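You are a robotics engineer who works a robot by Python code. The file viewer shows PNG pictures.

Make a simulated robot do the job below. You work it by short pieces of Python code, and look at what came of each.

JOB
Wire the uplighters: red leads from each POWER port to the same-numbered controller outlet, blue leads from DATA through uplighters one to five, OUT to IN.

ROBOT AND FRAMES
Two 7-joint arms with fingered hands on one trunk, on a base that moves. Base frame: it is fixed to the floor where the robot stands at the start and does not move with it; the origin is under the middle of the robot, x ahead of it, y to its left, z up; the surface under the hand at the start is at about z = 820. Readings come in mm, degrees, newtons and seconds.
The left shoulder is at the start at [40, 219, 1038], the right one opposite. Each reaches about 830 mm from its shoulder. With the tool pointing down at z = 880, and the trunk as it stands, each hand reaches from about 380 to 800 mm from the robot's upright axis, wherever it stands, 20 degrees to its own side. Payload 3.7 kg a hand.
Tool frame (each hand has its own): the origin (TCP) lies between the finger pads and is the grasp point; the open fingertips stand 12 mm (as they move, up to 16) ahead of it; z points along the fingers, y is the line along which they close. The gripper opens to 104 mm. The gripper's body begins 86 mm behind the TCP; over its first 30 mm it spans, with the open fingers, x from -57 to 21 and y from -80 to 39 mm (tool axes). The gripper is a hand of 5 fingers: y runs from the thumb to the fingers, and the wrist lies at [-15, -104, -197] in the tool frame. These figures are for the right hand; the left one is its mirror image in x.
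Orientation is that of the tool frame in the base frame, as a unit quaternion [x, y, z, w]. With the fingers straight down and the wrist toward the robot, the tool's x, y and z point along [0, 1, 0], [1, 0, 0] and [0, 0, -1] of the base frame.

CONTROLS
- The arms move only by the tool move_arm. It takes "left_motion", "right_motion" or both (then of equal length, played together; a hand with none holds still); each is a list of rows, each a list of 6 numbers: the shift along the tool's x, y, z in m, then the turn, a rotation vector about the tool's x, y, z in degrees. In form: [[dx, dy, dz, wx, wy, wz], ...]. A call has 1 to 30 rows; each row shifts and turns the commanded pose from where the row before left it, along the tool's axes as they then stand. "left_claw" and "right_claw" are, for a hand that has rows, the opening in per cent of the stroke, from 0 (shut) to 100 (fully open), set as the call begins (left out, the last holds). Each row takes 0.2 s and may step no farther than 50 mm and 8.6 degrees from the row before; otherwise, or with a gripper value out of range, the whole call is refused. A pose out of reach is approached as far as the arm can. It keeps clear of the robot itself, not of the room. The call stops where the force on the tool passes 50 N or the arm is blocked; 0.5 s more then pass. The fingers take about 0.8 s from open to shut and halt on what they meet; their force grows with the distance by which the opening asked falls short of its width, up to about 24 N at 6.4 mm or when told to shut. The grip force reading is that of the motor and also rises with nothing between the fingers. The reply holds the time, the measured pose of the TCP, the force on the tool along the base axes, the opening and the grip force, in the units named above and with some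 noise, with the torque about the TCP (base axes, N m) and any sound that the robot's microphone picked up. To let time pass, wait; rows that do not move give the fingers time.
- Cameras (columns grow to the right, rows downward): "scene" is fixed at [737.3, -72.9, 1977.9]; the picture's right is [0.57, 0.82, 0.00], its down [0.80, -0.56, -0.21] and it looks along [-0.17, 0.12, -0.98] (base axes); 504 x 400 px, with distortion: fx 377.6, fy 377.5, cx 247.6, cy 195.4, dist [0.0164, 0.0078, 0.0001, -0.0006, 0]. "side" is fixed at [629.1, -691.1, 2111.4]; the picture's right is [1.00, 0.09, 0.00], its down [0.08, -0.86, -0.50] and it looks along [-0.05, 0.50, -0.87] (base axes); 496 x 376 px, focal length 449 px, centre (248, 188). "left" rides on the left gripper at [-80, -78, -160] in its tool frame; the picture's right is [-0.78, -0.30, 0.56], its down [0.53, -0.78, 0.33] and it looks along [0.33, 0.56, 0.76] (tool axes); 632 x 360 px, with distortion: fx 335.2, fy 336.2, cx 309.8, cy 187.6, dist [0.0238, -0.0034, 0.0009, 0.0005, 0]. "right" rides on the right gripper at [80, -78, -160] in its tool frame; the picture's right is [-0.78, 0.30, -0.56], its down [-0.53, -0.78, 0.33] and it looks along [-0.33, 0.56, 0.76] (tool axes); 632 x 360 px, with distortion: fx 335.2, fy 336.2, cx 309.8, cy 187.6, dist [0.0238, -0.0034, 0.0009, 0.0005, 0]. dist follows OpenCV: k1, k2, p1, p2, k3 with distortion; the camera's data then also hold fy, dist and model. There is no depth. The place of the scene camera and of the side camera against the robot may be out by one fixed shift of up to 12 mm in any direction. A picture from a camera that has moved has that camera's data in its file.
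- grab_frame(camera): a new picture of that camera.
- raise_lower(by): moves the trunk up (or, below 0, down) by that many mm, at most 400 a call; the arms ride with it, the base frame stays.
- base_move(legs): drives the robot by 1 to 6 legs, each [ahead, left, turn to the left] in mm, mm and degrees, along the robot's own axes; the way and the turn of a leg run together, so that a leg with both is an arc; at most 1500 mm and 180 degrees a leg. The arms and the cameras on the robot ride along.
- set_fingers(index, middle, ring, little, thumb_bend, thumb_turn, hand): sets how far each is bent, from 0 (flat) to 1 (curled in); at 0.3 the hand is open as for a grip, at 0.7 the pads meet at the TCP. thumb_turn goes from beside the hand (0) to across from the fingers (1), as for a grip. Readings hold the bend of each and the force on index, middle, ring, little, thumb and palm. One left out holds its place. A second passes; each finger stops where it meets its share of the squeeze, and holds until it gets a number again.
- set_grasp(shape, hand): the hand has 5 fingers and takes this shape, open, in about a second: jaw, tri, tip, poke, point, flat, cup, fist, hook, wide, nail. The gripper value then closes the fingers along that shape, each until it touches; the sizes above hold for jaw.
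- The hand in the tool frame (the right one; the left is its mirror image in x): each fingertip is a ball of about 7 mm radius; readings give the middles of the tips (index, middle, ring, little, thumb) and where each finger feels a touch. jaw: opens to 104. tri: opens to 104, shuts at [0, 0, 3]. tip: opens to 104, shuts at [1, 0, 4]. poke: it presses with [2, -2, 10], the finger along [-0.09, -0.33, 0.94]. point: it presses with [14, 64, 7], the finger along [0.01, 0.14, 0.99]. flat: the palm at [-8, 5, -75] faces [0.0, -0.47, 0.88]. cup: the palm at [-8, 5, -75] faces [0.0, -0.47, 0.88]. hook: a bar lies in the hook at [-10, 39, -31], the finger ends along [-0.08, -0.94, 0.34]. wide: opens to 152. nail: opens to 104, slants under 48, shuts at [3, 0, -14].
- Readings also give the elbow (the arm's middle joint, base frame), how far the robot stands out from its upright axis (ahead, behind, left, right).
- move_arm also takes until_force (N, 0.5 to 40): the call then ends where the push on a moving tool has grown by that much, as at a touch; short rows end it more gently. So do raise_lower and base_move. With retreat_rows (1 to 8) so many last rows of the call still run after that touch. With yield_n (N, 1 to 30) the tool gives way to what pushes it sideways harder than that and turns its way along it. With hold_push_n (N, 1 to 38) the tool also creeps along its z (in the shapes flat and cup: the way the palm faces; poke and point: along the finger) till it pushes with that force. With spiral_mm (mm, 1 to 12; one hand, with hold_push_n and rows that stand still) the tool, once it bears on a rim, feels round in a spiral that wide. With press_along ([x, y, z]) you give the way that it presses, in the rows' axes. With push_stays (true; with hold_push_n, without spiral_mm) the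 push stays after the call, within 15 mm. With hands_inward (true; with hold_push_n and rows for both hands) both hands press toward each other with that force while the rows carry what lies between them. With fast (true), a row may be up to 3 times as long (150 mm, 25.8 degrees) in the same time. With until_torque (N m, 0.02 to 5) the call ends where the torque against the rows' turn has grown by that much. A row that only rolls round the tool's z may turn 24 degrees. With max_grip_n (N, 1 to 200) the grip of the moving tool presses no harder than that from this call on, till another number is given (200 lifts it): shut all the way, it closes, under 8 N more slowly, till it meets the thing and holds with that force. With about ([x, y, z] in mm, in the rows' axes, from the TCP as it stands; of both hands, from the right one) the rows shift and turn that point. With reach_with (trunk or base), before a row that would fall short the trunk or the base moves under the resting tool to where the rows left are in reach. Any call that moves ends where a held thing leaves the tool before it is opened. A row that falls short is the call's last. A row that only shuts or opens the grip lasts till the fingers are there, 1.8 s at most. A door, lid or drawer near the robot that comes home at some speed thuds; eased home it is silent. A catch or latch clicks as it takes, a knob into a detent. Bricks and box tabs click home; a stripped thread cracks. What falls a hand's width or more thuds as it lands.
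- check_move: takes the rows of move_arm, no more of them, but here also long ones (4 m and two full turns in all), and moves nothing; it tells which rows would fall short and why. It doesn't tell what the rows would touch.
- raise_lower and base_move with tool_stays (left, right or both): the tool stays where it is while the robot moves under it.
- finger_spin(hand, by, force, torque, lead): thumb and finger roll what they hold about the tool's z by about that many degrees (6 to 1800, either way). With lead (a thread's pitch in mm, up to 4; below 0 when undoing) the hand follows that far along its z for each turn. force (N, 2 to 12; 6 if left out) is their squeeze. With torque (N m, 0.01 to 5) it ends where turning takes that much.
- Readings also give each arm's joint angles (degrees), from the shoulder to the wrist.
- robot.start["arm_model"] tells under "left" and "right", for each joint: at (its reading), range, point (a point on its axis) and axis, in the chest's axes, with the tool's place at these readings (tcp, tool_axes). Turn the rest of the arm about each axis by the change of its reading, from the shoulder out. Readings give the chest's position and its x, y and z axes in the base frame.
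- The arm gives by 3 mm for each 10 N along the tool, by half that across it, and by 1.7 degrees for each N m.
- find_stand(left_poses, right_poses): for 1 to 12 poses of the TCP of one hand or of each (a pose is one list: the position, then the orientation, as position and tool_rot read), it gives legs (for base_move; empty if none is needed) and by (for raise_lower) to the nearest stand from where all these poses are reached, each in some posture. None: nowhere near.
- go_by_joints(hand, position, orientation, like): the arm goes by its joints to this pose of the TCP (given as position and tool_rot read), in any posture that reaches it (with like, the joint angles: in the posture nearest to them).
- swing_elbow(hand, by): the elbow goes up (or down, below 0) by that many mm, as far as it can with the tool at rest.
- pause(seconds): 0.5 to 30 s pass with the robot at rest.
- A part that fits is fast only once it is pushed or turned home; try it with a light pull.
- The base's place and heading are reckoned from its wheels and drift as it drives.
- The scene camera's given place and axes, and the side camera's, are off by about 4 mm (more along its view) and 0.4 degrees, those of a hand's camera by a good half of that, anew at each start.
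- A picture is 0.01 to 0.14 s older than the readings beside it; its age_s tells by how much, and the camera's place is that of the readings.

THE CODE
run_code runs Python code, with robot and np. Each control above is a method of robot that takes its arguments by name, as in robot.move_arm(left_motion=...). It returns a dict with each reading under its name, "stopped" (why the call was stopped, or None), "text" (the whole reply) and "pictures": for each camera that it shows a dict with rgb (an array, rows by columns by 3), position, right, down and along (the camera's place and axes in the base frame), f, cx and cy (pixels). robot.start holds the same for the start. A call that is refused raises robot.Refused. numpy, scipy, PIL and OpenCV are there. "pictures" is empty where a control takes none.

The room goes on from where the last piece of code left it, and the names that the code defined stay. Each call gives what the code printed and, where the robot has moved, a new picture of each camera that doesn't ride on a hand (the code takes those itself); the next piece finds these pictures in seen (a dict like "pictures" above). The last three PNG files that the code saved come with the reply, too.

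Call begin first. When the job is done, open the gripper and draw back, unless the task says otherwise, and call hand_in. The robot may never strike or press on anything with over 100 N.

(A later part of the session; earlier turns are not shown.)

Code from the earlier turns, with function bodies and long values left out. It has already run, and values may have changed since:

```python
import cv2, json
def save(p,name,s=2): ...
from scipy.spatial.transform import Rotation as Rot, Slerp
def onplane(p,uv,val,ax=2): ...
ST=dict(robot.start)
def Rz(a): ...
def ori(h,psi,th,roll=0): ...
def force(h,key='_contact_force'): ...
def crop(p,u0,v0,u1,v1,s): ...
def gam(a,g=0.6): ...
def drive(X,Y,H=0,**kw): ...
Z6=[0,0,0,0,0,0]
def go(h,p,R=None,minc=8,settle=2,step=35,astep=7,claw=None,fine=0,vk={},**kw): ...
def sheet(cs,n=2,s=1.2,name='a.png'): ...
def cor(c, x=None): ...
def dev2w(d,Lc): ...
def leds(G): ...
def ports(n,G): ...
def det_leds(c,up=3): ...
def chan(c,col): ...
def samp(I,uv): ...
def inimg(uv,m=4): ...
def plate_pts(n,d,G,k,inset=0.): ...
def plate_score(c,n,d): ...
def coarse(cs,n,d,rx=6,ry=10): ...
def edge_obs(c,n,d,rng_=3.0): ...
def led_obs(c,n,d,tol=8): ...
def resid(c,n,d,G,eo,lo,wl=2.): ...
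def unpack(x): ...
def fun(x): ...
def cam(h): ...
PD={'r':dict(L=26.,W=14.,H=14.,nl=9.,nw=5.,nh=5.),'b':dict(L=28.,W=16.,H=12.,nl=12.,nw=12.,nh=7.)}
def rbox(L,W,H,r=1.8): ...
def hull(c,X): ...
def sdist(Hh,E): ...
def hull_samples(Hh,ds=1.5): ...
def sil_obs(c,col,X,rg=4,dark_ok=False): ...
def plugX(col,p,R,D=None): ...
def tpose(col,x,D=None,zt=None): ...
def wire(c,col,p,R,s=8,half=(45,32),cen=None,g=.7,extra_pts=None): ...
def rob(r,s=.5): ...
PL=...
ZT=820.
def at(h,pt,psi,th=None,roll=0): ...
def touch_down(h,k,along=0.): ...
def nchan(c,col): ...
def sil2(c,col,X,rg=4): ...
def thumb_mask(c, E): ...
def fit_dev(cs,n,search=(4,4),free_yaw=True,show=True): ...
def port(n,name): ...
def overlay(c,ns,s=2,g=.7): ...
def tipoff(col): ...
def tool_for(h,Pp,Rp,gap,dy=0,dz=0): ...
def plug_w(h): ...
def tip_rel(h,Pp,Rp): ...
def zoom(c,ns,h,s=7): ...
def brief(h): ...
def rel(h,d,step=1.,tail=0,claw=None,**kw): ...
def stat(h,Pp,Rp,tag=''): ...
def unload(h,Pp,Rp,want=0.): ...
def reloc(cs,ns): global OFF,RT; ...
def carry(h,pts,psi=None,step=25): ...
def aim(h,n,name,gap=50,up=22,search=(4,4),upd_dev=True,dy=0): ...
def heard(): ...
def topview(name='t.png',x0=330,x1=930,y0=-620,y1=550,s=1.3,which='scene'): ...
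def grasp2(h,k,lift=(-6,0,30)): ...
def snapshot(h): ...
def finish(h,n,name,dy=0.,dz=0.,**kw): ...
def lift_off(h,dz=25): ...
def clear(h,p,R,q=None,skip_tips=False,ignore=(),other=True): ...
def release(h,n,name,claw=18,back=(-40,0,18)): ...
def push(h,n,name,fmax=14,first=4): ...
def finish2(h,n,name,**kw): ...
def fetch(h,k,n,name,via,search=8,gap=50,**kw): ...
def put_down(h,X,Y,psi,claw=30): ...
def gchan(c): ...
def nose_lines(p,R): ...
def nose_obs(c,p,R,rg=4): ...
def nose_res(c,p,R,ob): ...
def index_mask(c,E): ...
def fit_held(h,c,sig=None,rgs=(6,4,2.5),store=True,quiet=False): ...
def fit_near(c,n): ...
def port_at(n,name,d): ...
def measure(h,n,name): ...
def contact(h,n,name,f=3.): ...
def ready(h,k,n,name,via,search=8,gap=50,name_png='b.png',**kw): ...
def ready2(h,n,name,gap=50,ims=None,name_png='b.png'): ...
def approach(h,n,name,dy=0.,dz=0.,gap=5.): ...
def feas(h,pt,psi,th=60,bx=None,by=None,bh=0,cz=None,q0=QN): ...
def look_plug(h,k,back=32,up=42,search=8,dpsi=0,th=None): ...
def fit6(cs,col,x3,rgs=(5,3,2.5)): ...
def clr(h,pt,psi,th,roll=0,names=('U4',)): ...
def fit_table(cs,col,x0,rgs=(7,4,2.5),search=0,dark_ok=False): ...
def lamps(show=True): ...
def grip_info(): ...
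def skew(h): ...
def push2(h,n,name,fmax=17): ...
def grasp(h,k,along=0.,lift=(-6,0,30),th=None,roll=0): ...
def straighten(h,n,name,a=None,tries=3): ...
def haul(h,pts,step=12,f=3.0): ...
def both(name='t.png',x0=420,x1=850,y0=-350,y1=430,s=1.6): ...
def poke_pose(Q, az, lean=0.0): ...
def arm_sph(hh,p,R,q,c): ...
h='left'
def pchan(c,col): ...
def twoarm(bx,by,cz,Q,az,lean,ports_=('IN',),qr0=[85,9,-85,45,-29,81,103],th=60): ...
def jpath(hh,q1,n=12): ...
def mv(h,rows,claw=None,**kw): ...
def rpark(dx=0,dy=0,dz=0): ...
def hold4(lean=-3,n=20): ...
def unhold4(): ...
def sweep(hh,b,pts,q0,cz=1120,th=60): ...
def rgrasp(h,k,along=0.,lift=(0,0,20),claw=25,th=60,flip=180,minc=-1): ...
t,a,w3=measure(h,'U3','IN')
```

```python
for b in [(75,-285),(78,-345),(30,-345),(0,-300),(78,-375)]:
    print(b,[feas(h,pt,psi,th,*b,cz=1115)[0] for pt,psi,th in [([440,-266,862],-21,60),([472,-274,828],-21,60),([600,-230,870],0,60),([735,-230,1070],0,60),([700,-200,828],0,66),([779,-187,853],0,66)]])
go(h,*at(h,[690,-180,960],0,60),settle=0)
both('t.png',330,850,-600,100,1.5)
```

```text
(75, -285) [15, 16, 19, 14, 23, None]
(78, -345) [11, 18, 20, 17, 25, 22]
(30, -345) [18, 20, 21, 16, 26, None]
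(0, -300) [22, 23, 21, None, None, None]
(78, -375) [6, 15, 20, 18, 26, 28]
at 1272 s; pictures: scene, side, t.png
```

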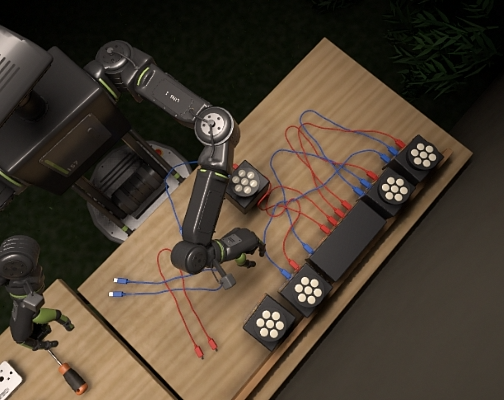

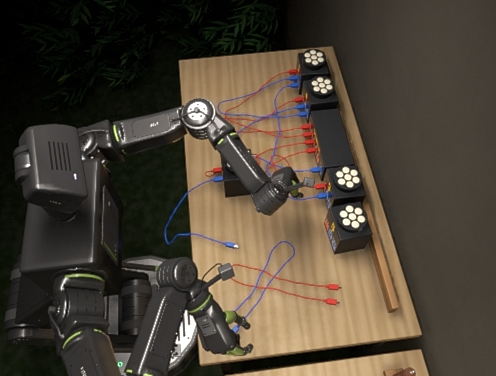

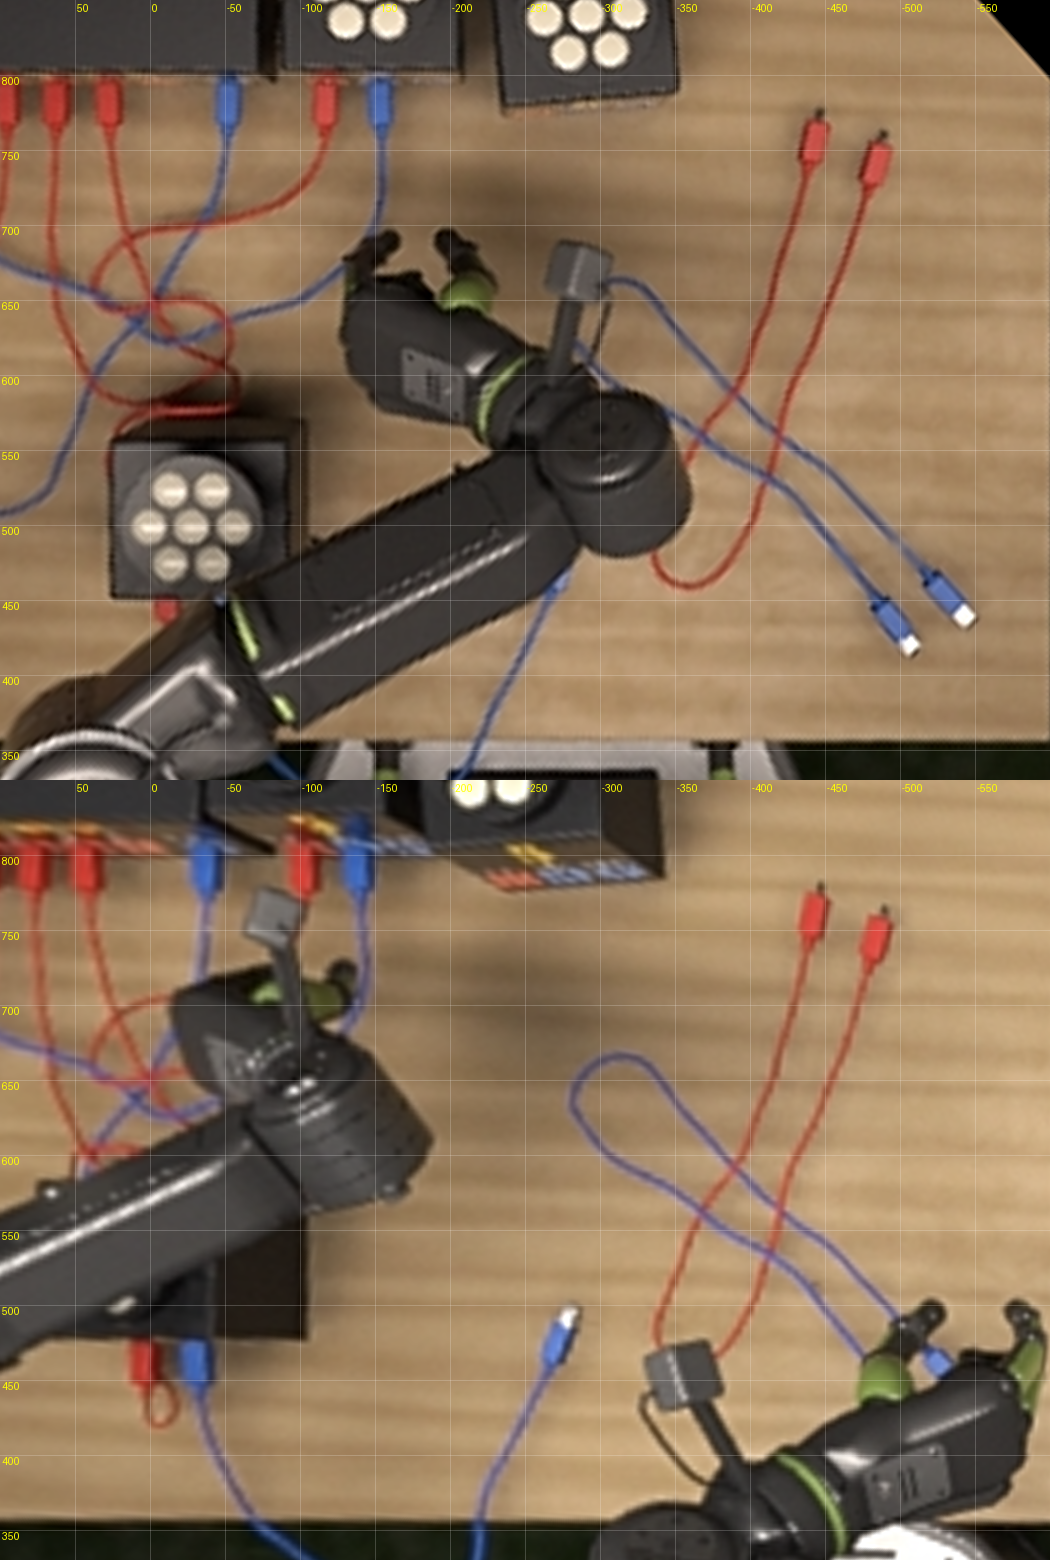

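```python
go(h,*at(h,[560,-250,940],-15,60),settle=0,claw=27)
go(h,*at(h,[448,-272,865],-21,60),settle=3); c=cam(h); brief(h)
def tpose_side(col,x):
    p,R=tpose(col,x); p=p.copy(); p[2]=ZT+PD[col]['W']/2; return p,R@Rot.from_rotvec([90,0,0],degrees=True).as_matrix()
_tp=tpose
def fit_side(c,col,x0,**kw):
    global tpose
    def t2(col,x):
        p,R=_tp(col,x); p=p.copy(); p[2]=ZT+PD[col]['W']/2; return p,R@Rot.from_rotvec([90,0,0],degrees=True).as_matrix()
    tpose=t2
    try: o=fit_table([c],col,x0,**kw); w=wire(c,col,*t2(col,o[0]),6,(60,40))
    finally: tpose=_tp
    return o,w
o1=fit_table([c],'b',PL['BC2'][1:],search=8); o2,w2=fit_side(c,'b',PL['BC2'][1:],search=8); print(o1,o2)
sheet([wire(c,'b',*tpose('b',o1[0]),6,(60,40)),w2],2,.8,'b.png'); save(c,'a.png',2)
```

```text
l t 1274.5 p [ 445.3 -269.5  866.9] F [-0.7  0.8  0.4] w 28.1 ff [0.1, 0.1, 0.0, 0.0, 0.1, 0.1] q [  99   -2 -113  121 -111  108   23]
(array([ 472.7, -269.3,  -22.7]), 37, np.float64(0.09)) (array([ 472.3, -268.9,  -22.5]), 38, np.float64(0.03))
at 1275 s; pictures: scene, side, b.png, a.png
```

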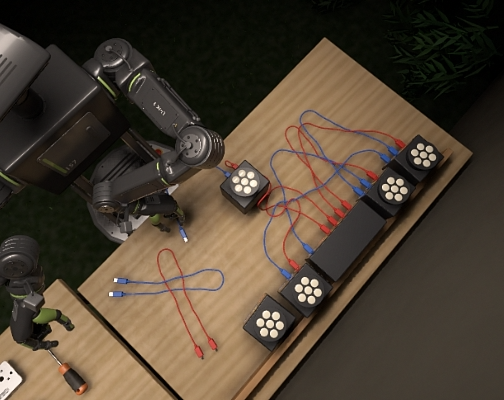

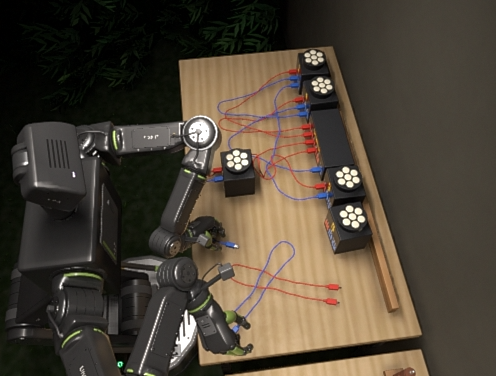

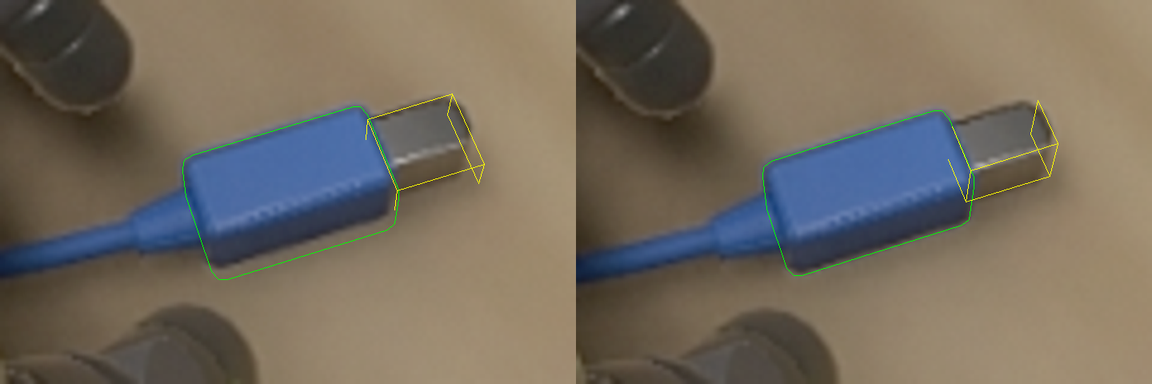

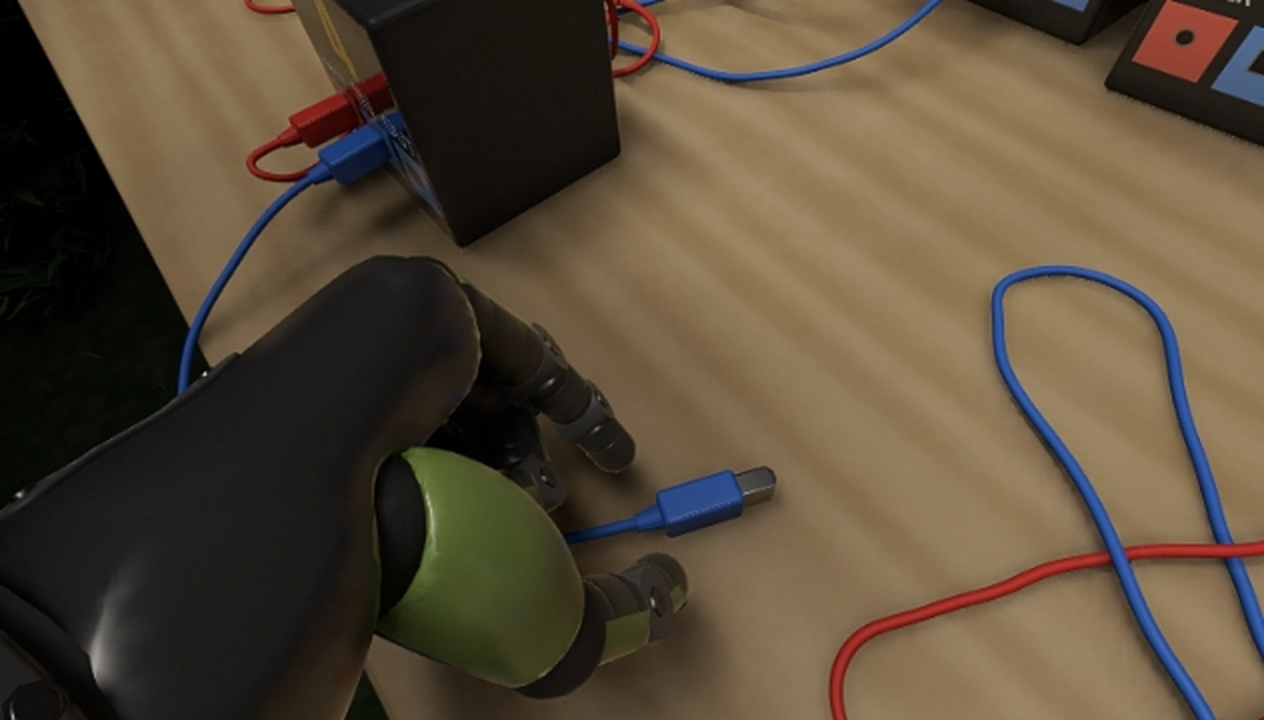

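```python
PL['BC2'][1:]=list(o2[0])
rgrasp(h,'BC2',flip=0,claw=27,lift=(0,0,18))
haul(h,[(540,-255,850,5),(640,-225,850,10),(725,-215,855,0)],step=15,f=2.5)
both('t.png',300,850,-400,100,1.4)
```

```text
>> stopped in row 9 (force) 
touch: pinch [1.2 2.  9.2] [[4.8, 21.6, 10.2], None, None, None, None]
gap 23.1
l t 1283.0 p [ 472.1 -266.7  849.5] F [-0.  -1.   0.5] w 8.1 ff [9.3, 0.0, 0.0, 0.0, 9.3, 0.0] q [  98    0 -117  118 -116  104   19]
l t 1295.2 p [ 723.7 -211.5  859.1] F [-0.4  0.6 -1.5] w 11.0 ff [9.7, 0.1, 0.0, 0.0, 9.6, 0.1] q [  84   -2 -100   53 -131   97  -22]
at 1295 s; pictures: scene, side, t.png
```

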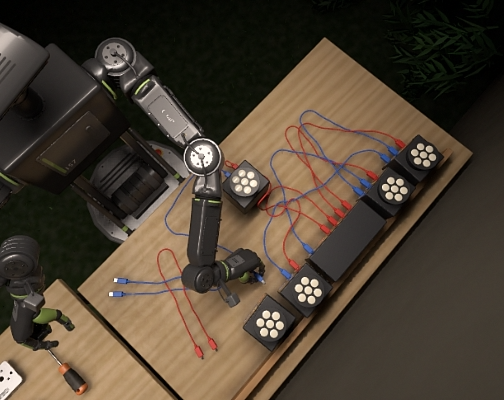

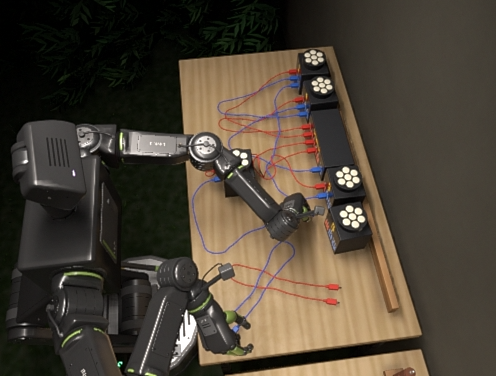

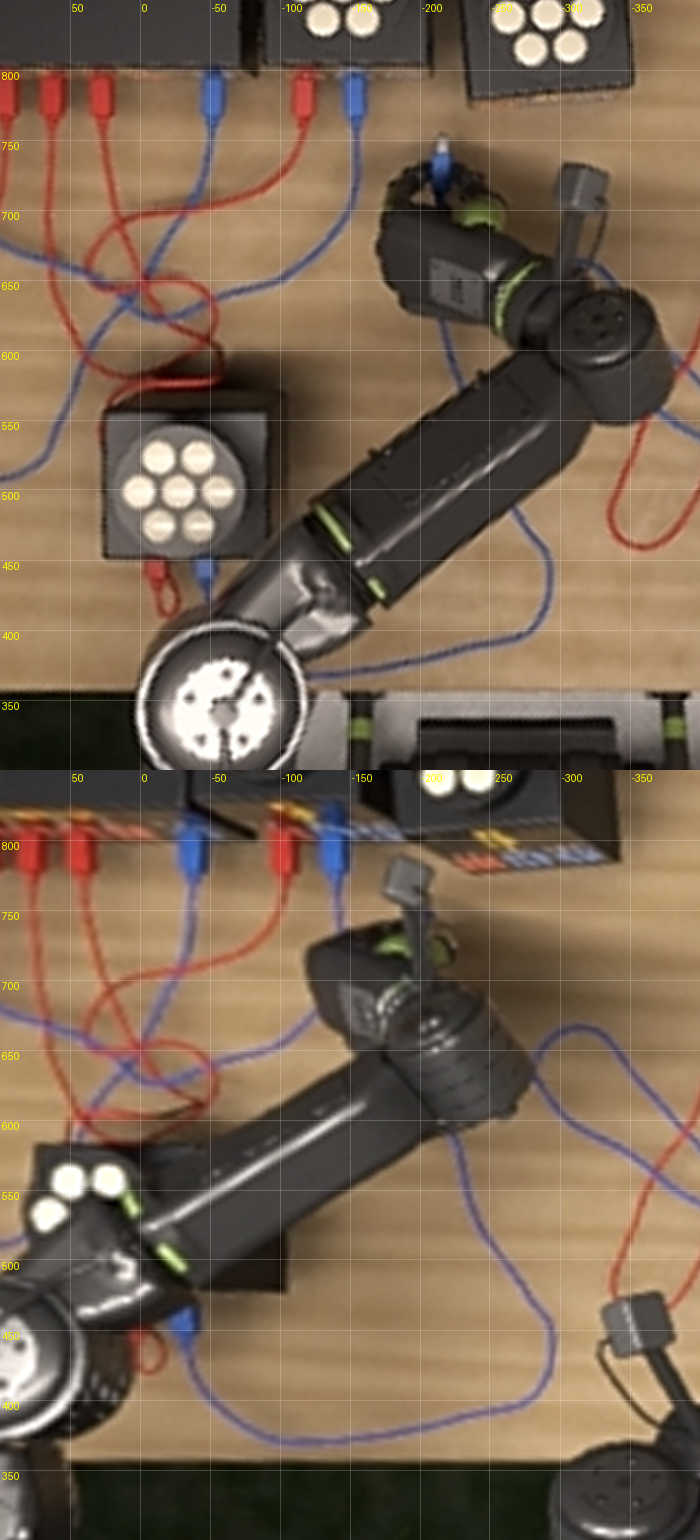

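```python
c0=cam(h)
go(h,*at(h,[715,-208,845],0,60,-20),settle=1,step=8,minc=0)
r=rel(h,[0,0,-18],until_force=1.5); brief(h); c1=cam(h)
rel(h,[0,0,1.5]); mv(h,[Z6]*4,24); c2=cam(h)
rel(h,[0,0,25],step=8)
go(h,*at(h,[685,-216,864],0,60,0),settle=3,claw=27); c=cam(h)
sheet([gam(crop(q,250,180,430,330,4),.7) for q in(c0,c1,c2,c)],2,.7,'a.png')
o1=fit_table([c],'b',[715,-208,0],search=10); o2,w2=fit_side(c,'b',[715,-208,0],search=10); print(o1,o2)
sheet([wire(c,'b',*tpose('b',o1[0]),6,(60,40)),w2],2,.8,'b.png')
```

```text
>> stopped in row 17 (force) 
l t 1300.0 p [ 712.8 -207.7  834.9] F [-0.8 -0.1  0.8] w 8.7 ff [10.2, 0.1, 0.1, 0.0, 9.3, 0.0] q [  82   12  -93   68 -127   88  -15]
Traceback (most recent call last):
  File "code164", line 8, in <module>
    o1=fit_table([c],'b',[715,-208,0],search=10); o2,w2=fit_side(c,'b',[715,-208,0],search=10); print(o1,o2)
                                                        ~~~~~~~~^^^^^^^^^^^^^^^^^^^^^^^^^^^^^^
  File "code162", line 11, in fit_side
    try: o=fit_table([c],col,x0,**kw); w=wire(c,col,*t2(col,o[0]),6,(60,40))
           ~~~~~~~~~^^^^^^^^^^^^^^^^^
  File "code63", line 16, in fit_table
    if not ob: raise RuntimeError('plug not seen')
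               ^^^^^^^^^^^^^^^^^^^^^^^^^^^^^^^^^^^
RuntimeError: plug not seen
at 1305 s; pictures: scene, side, a.png
```

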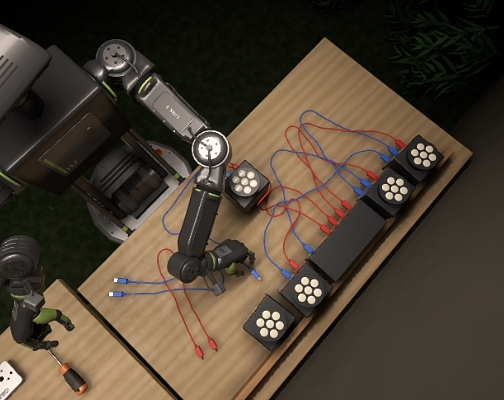

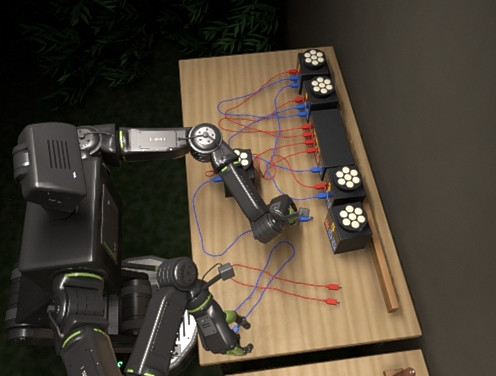

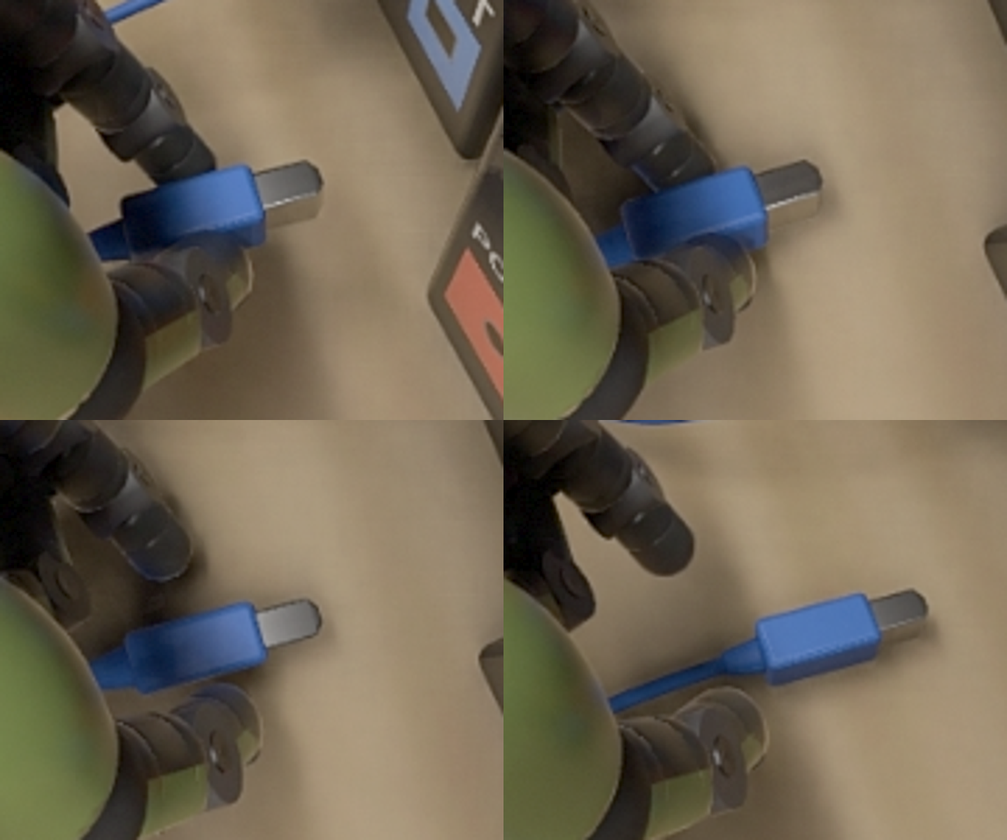

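```python
P=onplane(c,np.array([[361.,258.]]),828.)[0]; print(P)
o2,w2=fit_side(c,'b',[P[0],P[1],-2],search=0); print(o2); PL['BC2'][1:]=list(o2[0]); save(w2,'b.png',1)
print(ST[h+'_fingertips'])
```

```text
[ 714.1 -212.2  828. ]
(array([ 714.3, -212.2,   -3.1]), 70, np.float64(0.07))
[[-0.7, 21.4, 3.7], [9.2, -3.7, -46.4], [25.2, -6.9, -55.7], [36.2, -8.3, -62.3], [0.2, -22.1, 3.2]]
at 1305 s; pictures: b.png
```

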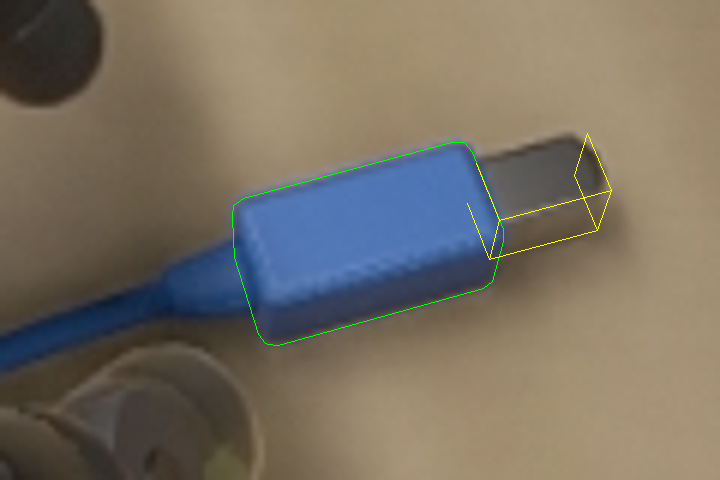

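```python
def tipover(h,k,z0=12.,up=10.,far=13.5):
    col,X,Y,a=PL[k]; R=ori(h,a,60); TT=np.array(ST[h+'_fingertips'][4]); lat=Rz(a)@[0,1,0]; piv=np.array([X,Y,ZT])+6.5*lat-1.5*(Rz(a)@[1,0,0])
    tp=lambda y,z: piv+y*lat+[0,0,z]-R@TT
    go(h,tp(-25,32),R,settle=0,minc=2)
    go(h,tp(-25,z0),R,settle=2,step=7,minc=-3,fine=1,until_force=3)
    c0=cam(h)
    go(h,tp(-20.5,z0),R,settle=0,step=2,minc=-3)
    go(h,tp(-20.5+far,z0+up),R,settle=3,step=1.5,minc=-3)
    c1=cam(h)
    rel(h,[0,0,14],step=7)
    go(h,*at(h,np.array([X,Y,ZT+42])-32*(Rz(a)@[1,0,0])+4*lat,a,60),settle=3); c=cam(h)
    sheet([gam(crop(q,250,180,430,330,4),.7) for q in(c0,c1,c)],3,.7,'a.png'); return c
c=tipover(h,'BC2')
```

```text
at 1314 s; pictures: scene, side, a.png
```

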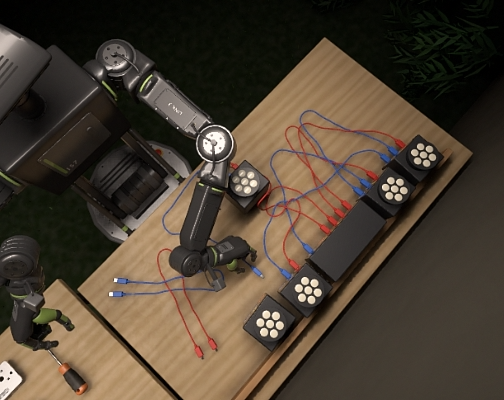

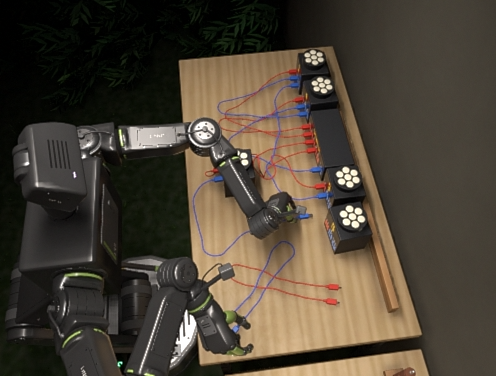

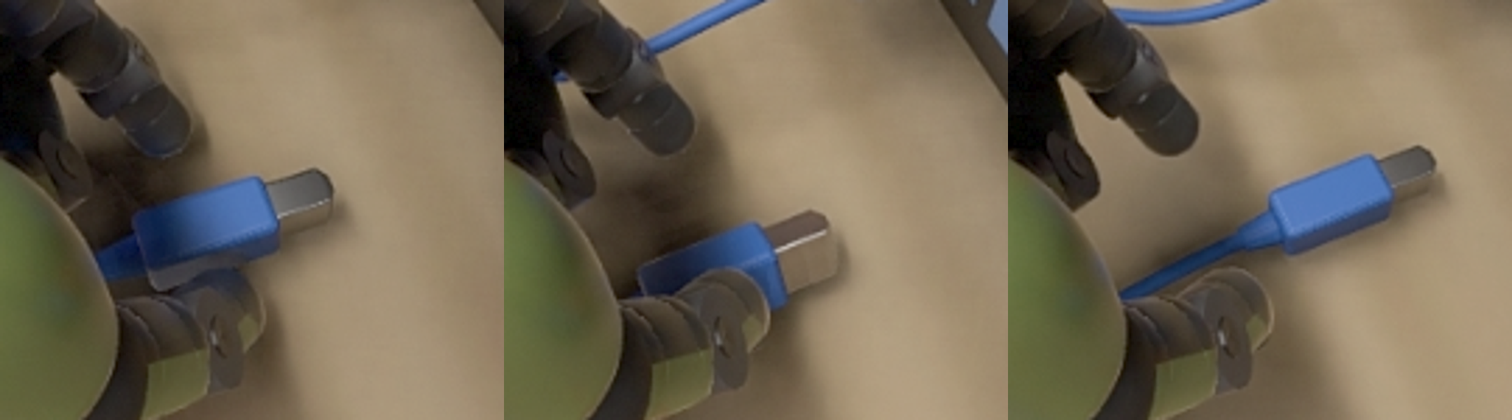

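```python
P=onplane(c,np.array([[250+(1330-1008)/2.8,180+203/2.8]]),828.)[0]
o2,w2=fit_side(c,'b',[P[0],P[1],2],search=0); print(o2); PL['BC2'][1:]=list(o2[0])
col,X,Y,a=PL['BC2']; R=ori(h,a,60); TT=np.array([0.,-22.,3.2]); lat=Rz(a)@[0,1,0]; piv=np.array([X,Y,ZT])+6.5*lat-1.*(Rz(a)@[1,0,0])
tp=lambda y,z: piv+y*lat+[0,0,z]-R@TT
go(h,tp(-25,32),R,settle=0,minc=2)
go(h,tp(-25,11),R,settle=2,step=7,minc=-3,fine=1,until_force=3)
go(h,tp(-20.5,11),R,settle=0,step=2,minc=-3)
go(h,tp(-10,19),R,settle=2,step=1.5,minc=-3); c0=cam(h)
go(h,tp(-4,21),R,settle=2,step=1.5,minc=-3); c1=cam(h)
go(h,tp(1,21.5),R,settle=2,step=1.5,minc=-3); c2=cam(h); brief(h)
sheet([gam(crop(q,250,180,430,330,4),.7) for q in(c0,c1,c2)],3,.7,'a.png')
```

```text
(array([ 713.6, -204.4,    0.1]), 71, np.float64(0.1))
l t 1323.2 p [ 712.5 -175.7  845.4] F [-0.4 -0.2 -0.4] w 27.4 ff [0.0, 0.0, 0.0, 0.1, 0.1, 0.0] q [  85    6 -103   64 -130   97  -18]
at 1323 s; pictures: scene, side, a.png
```

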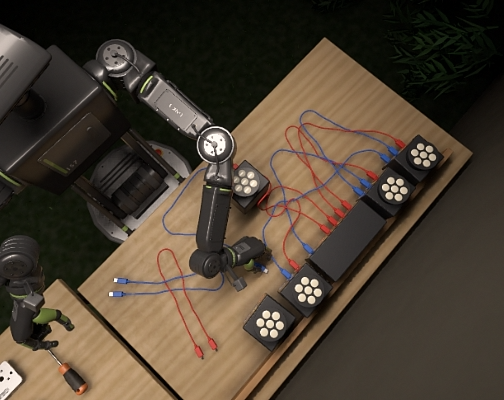

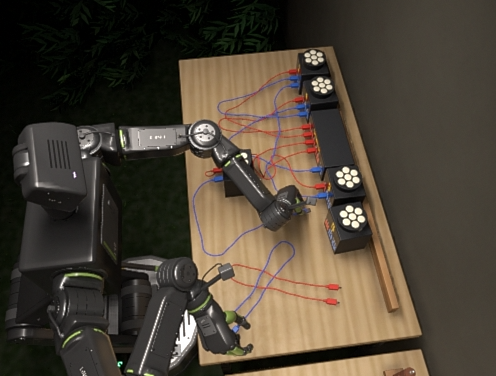

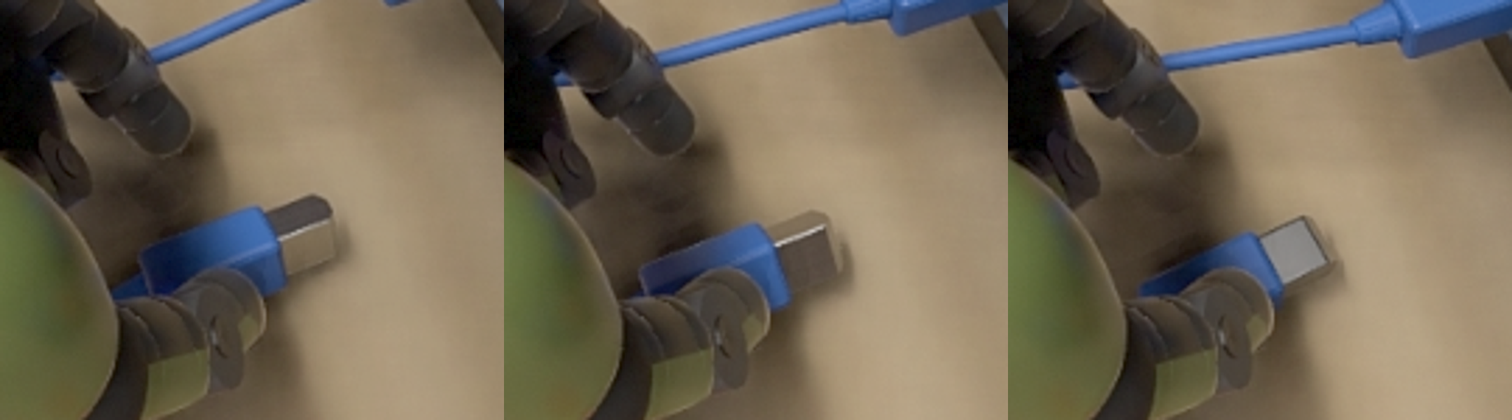

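```python
rel(h,[0,1.5,-1],step=1,tail=1)
rel(h,[0,1,18],step=4)
go(h,*at(h,np.array([X,Y+14,ZT+42])-32*(Rz(a)@[1,0,0])-8*lat,a,60),settle=3); c=cam(h)
save(gam(crop(c,250,180,430,330,5),.7),'a.png',1)
m=(pchan(c,'b')>60); m[:215]=0; m[:,:335]=0; m[:,420:]=0; ys,xs=np.nonzero(m); print(xs.mean(),ys.mean(),len(xs))
P=onplane(c,np.array([[xs.mean(),ys.mean()]]),827.)[0]; print(P)
o1=fit_table([c],'b',[P[0],P[1],2],search=0); o2,w2=fit_side(c,'b',[P[0],P[1],2],search=0); print(o1,o2)
sheet([wire(c,'b',*tpose('b',o1[0]),6,(60,40)),w2],2,.8,'b.png')
```

```text
357.2938596491228 245.2017543859649 912
[ 711.2 -186.5  827. ]
(array([ 711.9, -187.5,    8.1]), 69, np.float64(0.25)) (array([ 711.8, -187.9,    7.4]), 47, np.float64(0.14))
at 1326 s; pictures: scene, side, a.png, b.png
```

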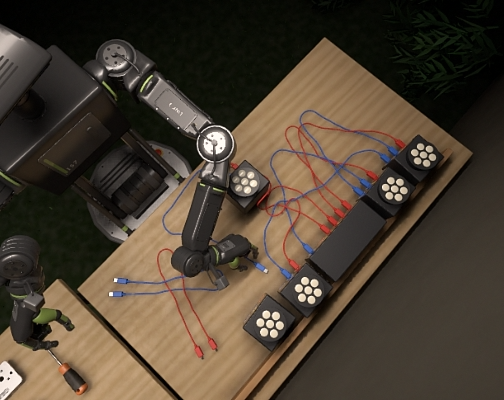

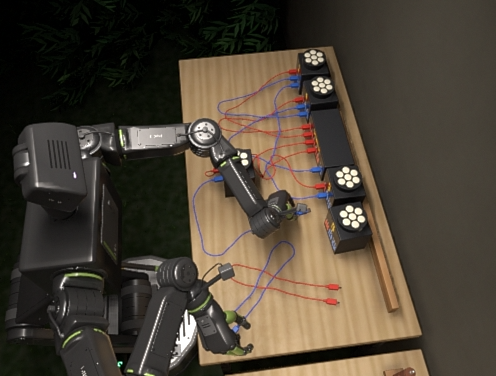

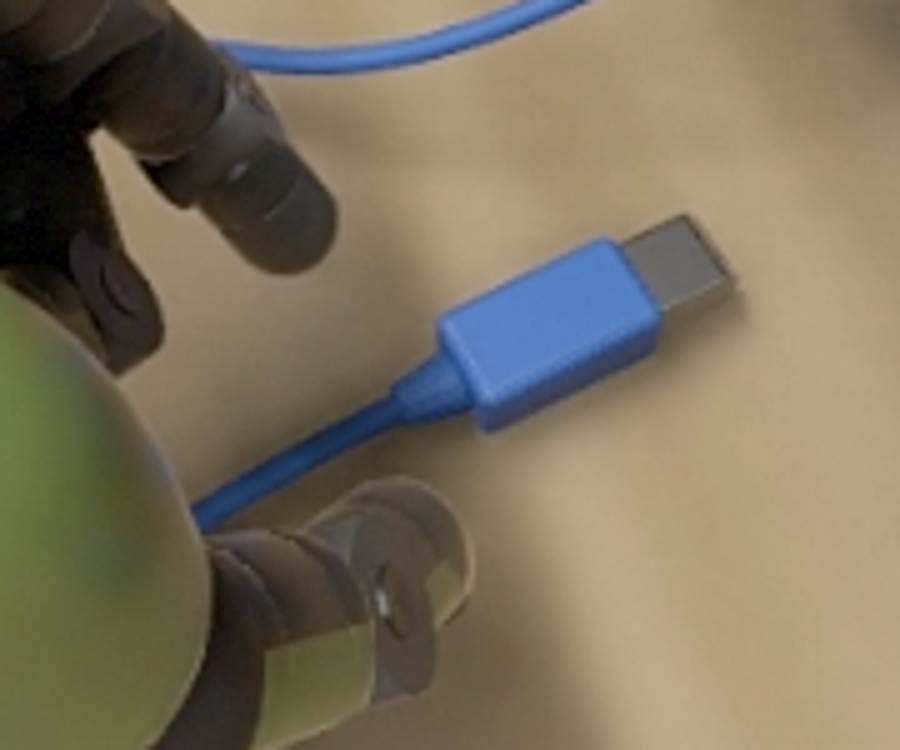

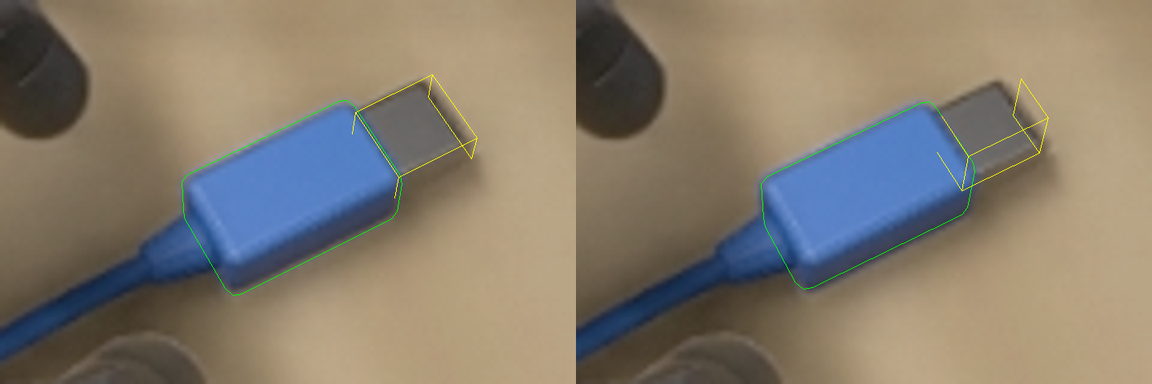

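```python
PL['BC2'][1:]=list(o1[0])
go(h,[700,-150,935],ori(h,0,52),settle=0)
drive(78,-350)
go(h,[715,-170,935],ori(h,0,50),settle=3); c=cam(h); reloc([c],['U3','C'])
c,w=look_plug(h,'BC2',search=0,th=64); save(w,'b.png',1)
c,w1=grasp(h,'BC2',along=-2,lift=(0,0,20),th=64); sheet([cv2.resize(w,(728,504)),w1],2,.7,'b.png')
```

```text
drive [  81.  -351.2    0.1] None []
reloc [-0.2 -0.9  0.2] [('U3', 51, 7), ('C', 42, 0)] 0.4
BC2 fit [ 711.4 -185.3    7.5] n 68 cost 0.18 shift [-0.5  2.2 -0.6]
  >> stopped in row 7 (force) 
touch: pinch [-0.6  0.2  9.4] [None, None, None, None, [4.7, -23.4, 12.1]]
closed F [-0.1 -0.1  0.3]
l t 1340.7 p [ 707.8 -184.   852.2] F [ 0.  -0.4  0.3] w 9.7 ff [10.6, 0.1, 0.0, 0.0, 10.5, 0.0] q [  88   11 -105   65 -122  100  -19]
[[-1.2, 8.5, 4.6], None, None, None, [-1.1, -6.5, 3.6]]
held fit [ 0.4 -1.   0.   0.7 -0.1 -0.2] n 72 16 cost 0.084
at 1341 s; pictures: scene, side, b.png
```

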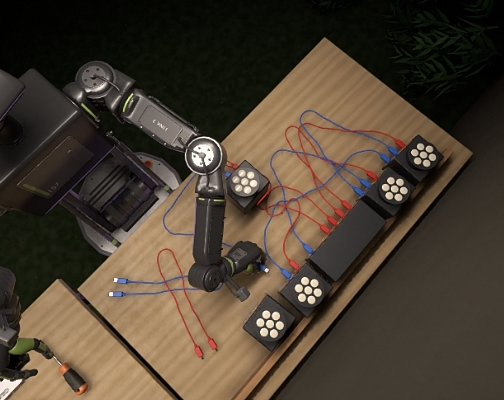

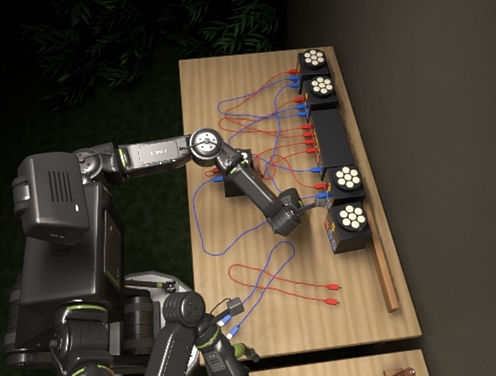

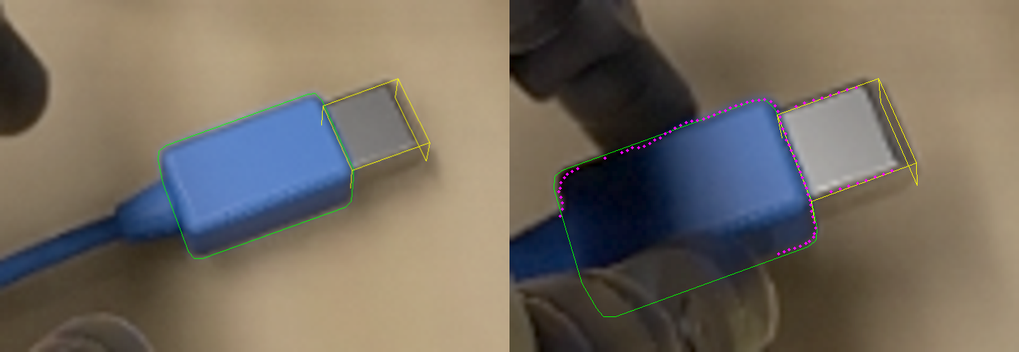

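```python
Pp,Rp=port('U3','OUT')
print([clear(h,*tool_for(h,Pp,Rp,gp,0,0.7)) for gp in (10,0,-13)])
haul(h,[(725,-188,858,0)],step=12)
cl,w1=aim(h,'U3','OUT',gap=30,up=8)
w2=approach(h,'U3','OUT',dy=-.3); print(skew(h))
t,a,w3=contact(h,'U3','OUT',2.6); print(skew(h),ST.get(h+'_touch'))
sheet([cv2.resize(overlay(cl,['U3','U5']),(728,504)),w1,gam(w2,.8),gam(w3,.8)],2,.7,'b.png')
```

```text
[(24.8, 'U5', 4), (16.1, 'U5', 4), (5.1, 'U5', 5)]
l t 1342.7 p [ 719.7 -190.8  864.2] F [ 0.2  0.5 -0.5] w 9.6 ff [10.6, 0.0, 0.0, 0.0, 10.6, 0.0] q [  90   13 -105   67 -123   96  -24]
held fit [-0.   0.9  0.   0.6 -0.1  1. ] n 56 16 cost 0.067
U3 fit [ 793.9 -151.4   -0.7] shift [ 0.3  1.8 -0.1] dz -0.44 edges 35 leds 2 cost 0.26
  seen: tip [-12.    0.2   0.3] ang [-0.  -0.1 -0. ] dev shift [1.6 0.4] 26
  seen: tip [-6.3  0.6  1.5] ang [-0.  -0.1  0.1] dev shift [0. 0.] 0
  seen: tip [-5.9  0.3  1.2] ang [-0.  -0.1 -0.1] dev shift [0. 0.] 0
-0.30000000000000004
  >> stopped in row 12 (force) 
first tip [ 3.  -0.2  0.6] F [ 0.  -1.4  0.8] ff [15.4, 0.1, 0.1, 0.1, 16.4, 0.0] w 8.9
  seen: tip [4.  2.  0.5] ang [-0.6 -0.   4.2] dev shift [0. 0.] 0
1.0 [[-1.3, 6.7, 4.2], None, None, None, [-2.7, -8.3, 3.0]]
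at 1351 s; pictures: scene, side, b.png
```

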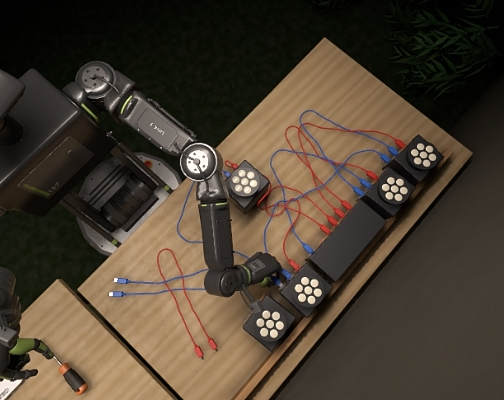

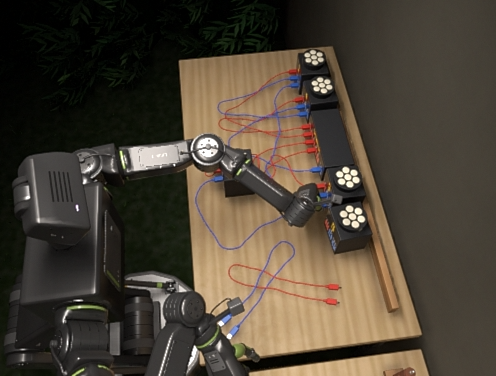

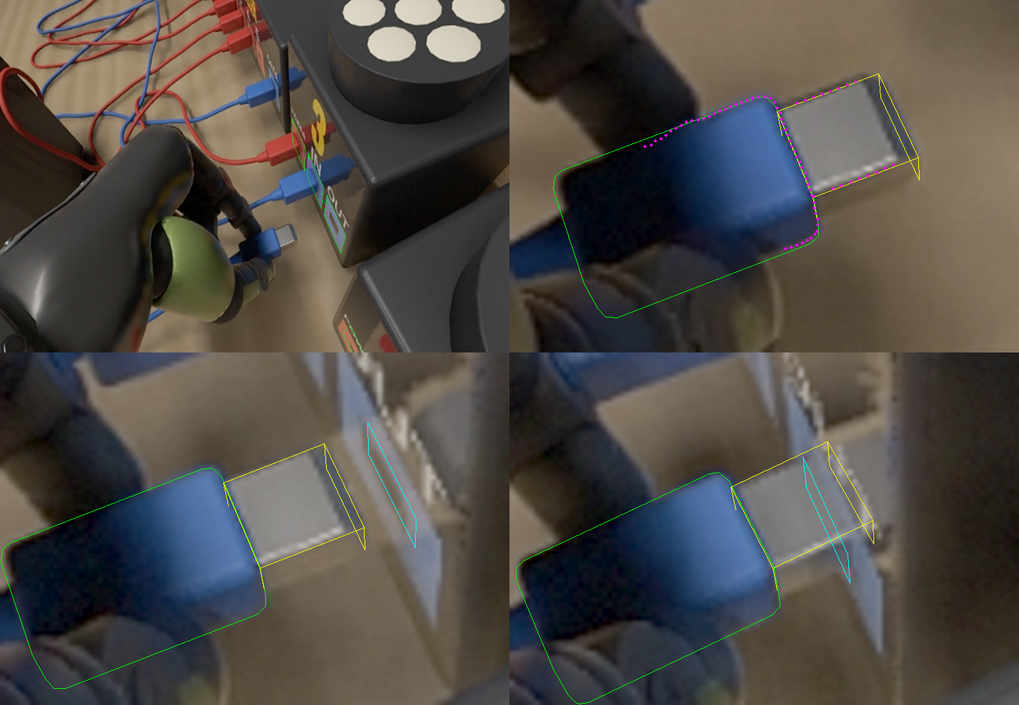

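```python
rel(h,[0.3,0.7,0.],step=.8,tail=1); res=finish2(h,'U3','OUT'); print(lamps(False))
```

```text
>>  ['heard: snap']
4.8/-0.1:[-2.7  0.3 -0.8]k-0.3 5.8/1.3:[-2.9  0.8 -0.2]k-0.7 9.2/-0.2:[-6.   0.2 -0.1]k-0.3 9.9/1.9:[-9.2  1.1  0.8]k-0.8 11.7/1.1:[-8.6  1.7  1. ]k-0.8 13.3/0.9:[-8.6  0.8  0.1]k-0.8S
RESULT snap
l t 1363.7 p [ 775.  -186.3  858.4] F [ 0.6 -0.4  0.5] w 18.2 ff [0.8, 0.0, 0.1, 0.0, 0.0, 0.0] q [  88    6 -105   46 -124   86  -37]
U3 fit [ 794.8 -151.4   -0.9] shift [ 0.8 -0.  -0.1] dz -0.3 edges 35 leds 7 cost 0.14
{('scene', 'U3'): array([ 794.8, -154.4,    0.1]), ('scene', 'U5'): array([ 776.9, -288. ,    4.1]), ('side', 'U1'): array([795.2, 215.1,   2. ]), ('side', 'U3'): array([ 795.1, -154.3,   -0.2]), ('side', 'U5'): array([ 776.7, -289.6,    4.6])}
at 1367 s; pictures: scene, side, a.png
```

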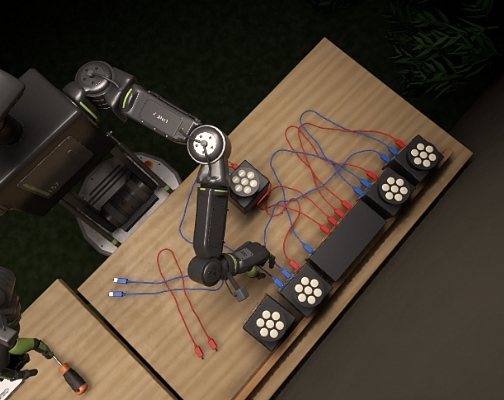

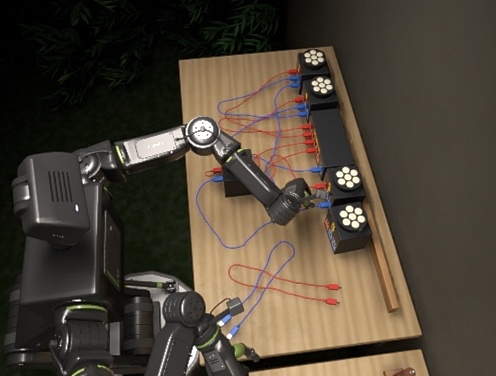

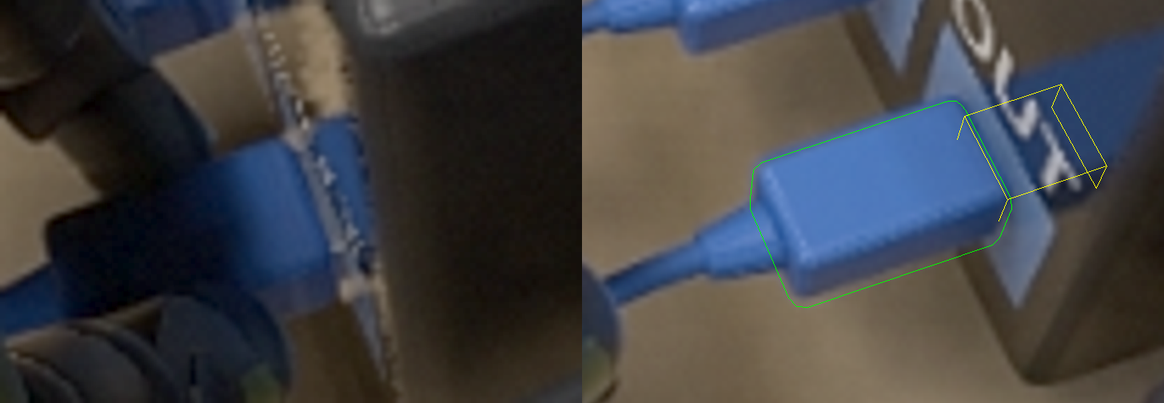

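```python
go(h,*at(h,[680,-180,980],0,60),settle=0)
T_=[('P5',[779,-250,853],0,62),('IN5',[779,-284,853],0,62),('C5',[781,-2,853],0,62),('RE1',[756,-444,828],-13,60),('RE2',[742,-486,828],-13,60),('BE1',[452,-528,828],-135,60),('BE2',[435,-493,828],-135,60),('BE1r',[452,-528,828],45,60),('BE2r',[435,-493,828],45,60)]
print([t[0] for t in T_])
for hh in('left','right'):
  for b in [(78,-350,0),(78,-380,0),(78,-380,-10),(78,-380,-20),(78,-380,-30),(78,-250,0),(78,-120,0),(0,-300,0),(-60,-450,0)]:
    print(hh,b,[feas(hh,pt,psi,th,b[0],b[1],b[2],cz=1115)[0] for _,pt,psi,th in T_])
print({k:v for k,v in ST.items() if 'stand' in k or 'reach' in k or 'out' in k})
topview('t.png',330,950,-700,100,1.5)
```

```text
['P5', 'IN5', 'C5', 'RE1', 'RE2', 'BE1', 'BE2', 'BE1r', 'BE2r']
left (78, -350, 0) [13, None, 38, None, None, 34, 39, None, None]
left (78, -380, 0) [20, 12, 38, None, None, 40, 35, None, None]
left (78, -380, -10) [27, 26, 33, 12, 0, 34, 27, None, None]
left (78, -380, -20) [23, 23, 29, 26, 23, 26, 19, 1, 6]
left (78, -380, -30) [20, 19, 27, 23, 22, 18, 11, 7, 11]
left (78, -250, 0) [None, None, 36, None, None, 16, 23, None, None]
left (78, -120, 0) [None, None, 17, None, None, None, None, None, None]
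left (0, -300, 0) [None, None, None, None, None, 2, 4, None, None]
left (-60, -450, 0) [None, None, None, None, None, None, None, None, None]
right (78, -350, 0) [None, None, None, None, 19, 18, 21, None, None]
right (78, -380, 0) [None, None, None, None, 12, 19, 22, None, None]
right (78, -380, -10) [None, None, None, None, None, 14, 17, 6, 6]
right (78, -380, -20) [None, None, None, None, None, 6, 10, 9, 12]
right (78, -380, -30) [None, None, None, None, None, None, None, 11, 14]
right (78, -250, 0) [None, None, None, 26, 26, 13, 16, None, None]
right (78, -120, 0) [20, 26, None, 32, 33, 5, 8, 5, None]
right (0, -300, 0) [None, None, None, None, None, 5, 9, 3, 3]
right (-60, -450, 0) [None, None, None, None, None, None, None, 18, 22]
{'stands out': [613.0, 377.0, 382.0, 552.0], "right joints allow a turn about the tool's z of": [240.0, -90.0], "left joints allow a turn about the tool's z of": [140.0, -220.0]}
at 1368 s; pictures: scene, side, t.png
```

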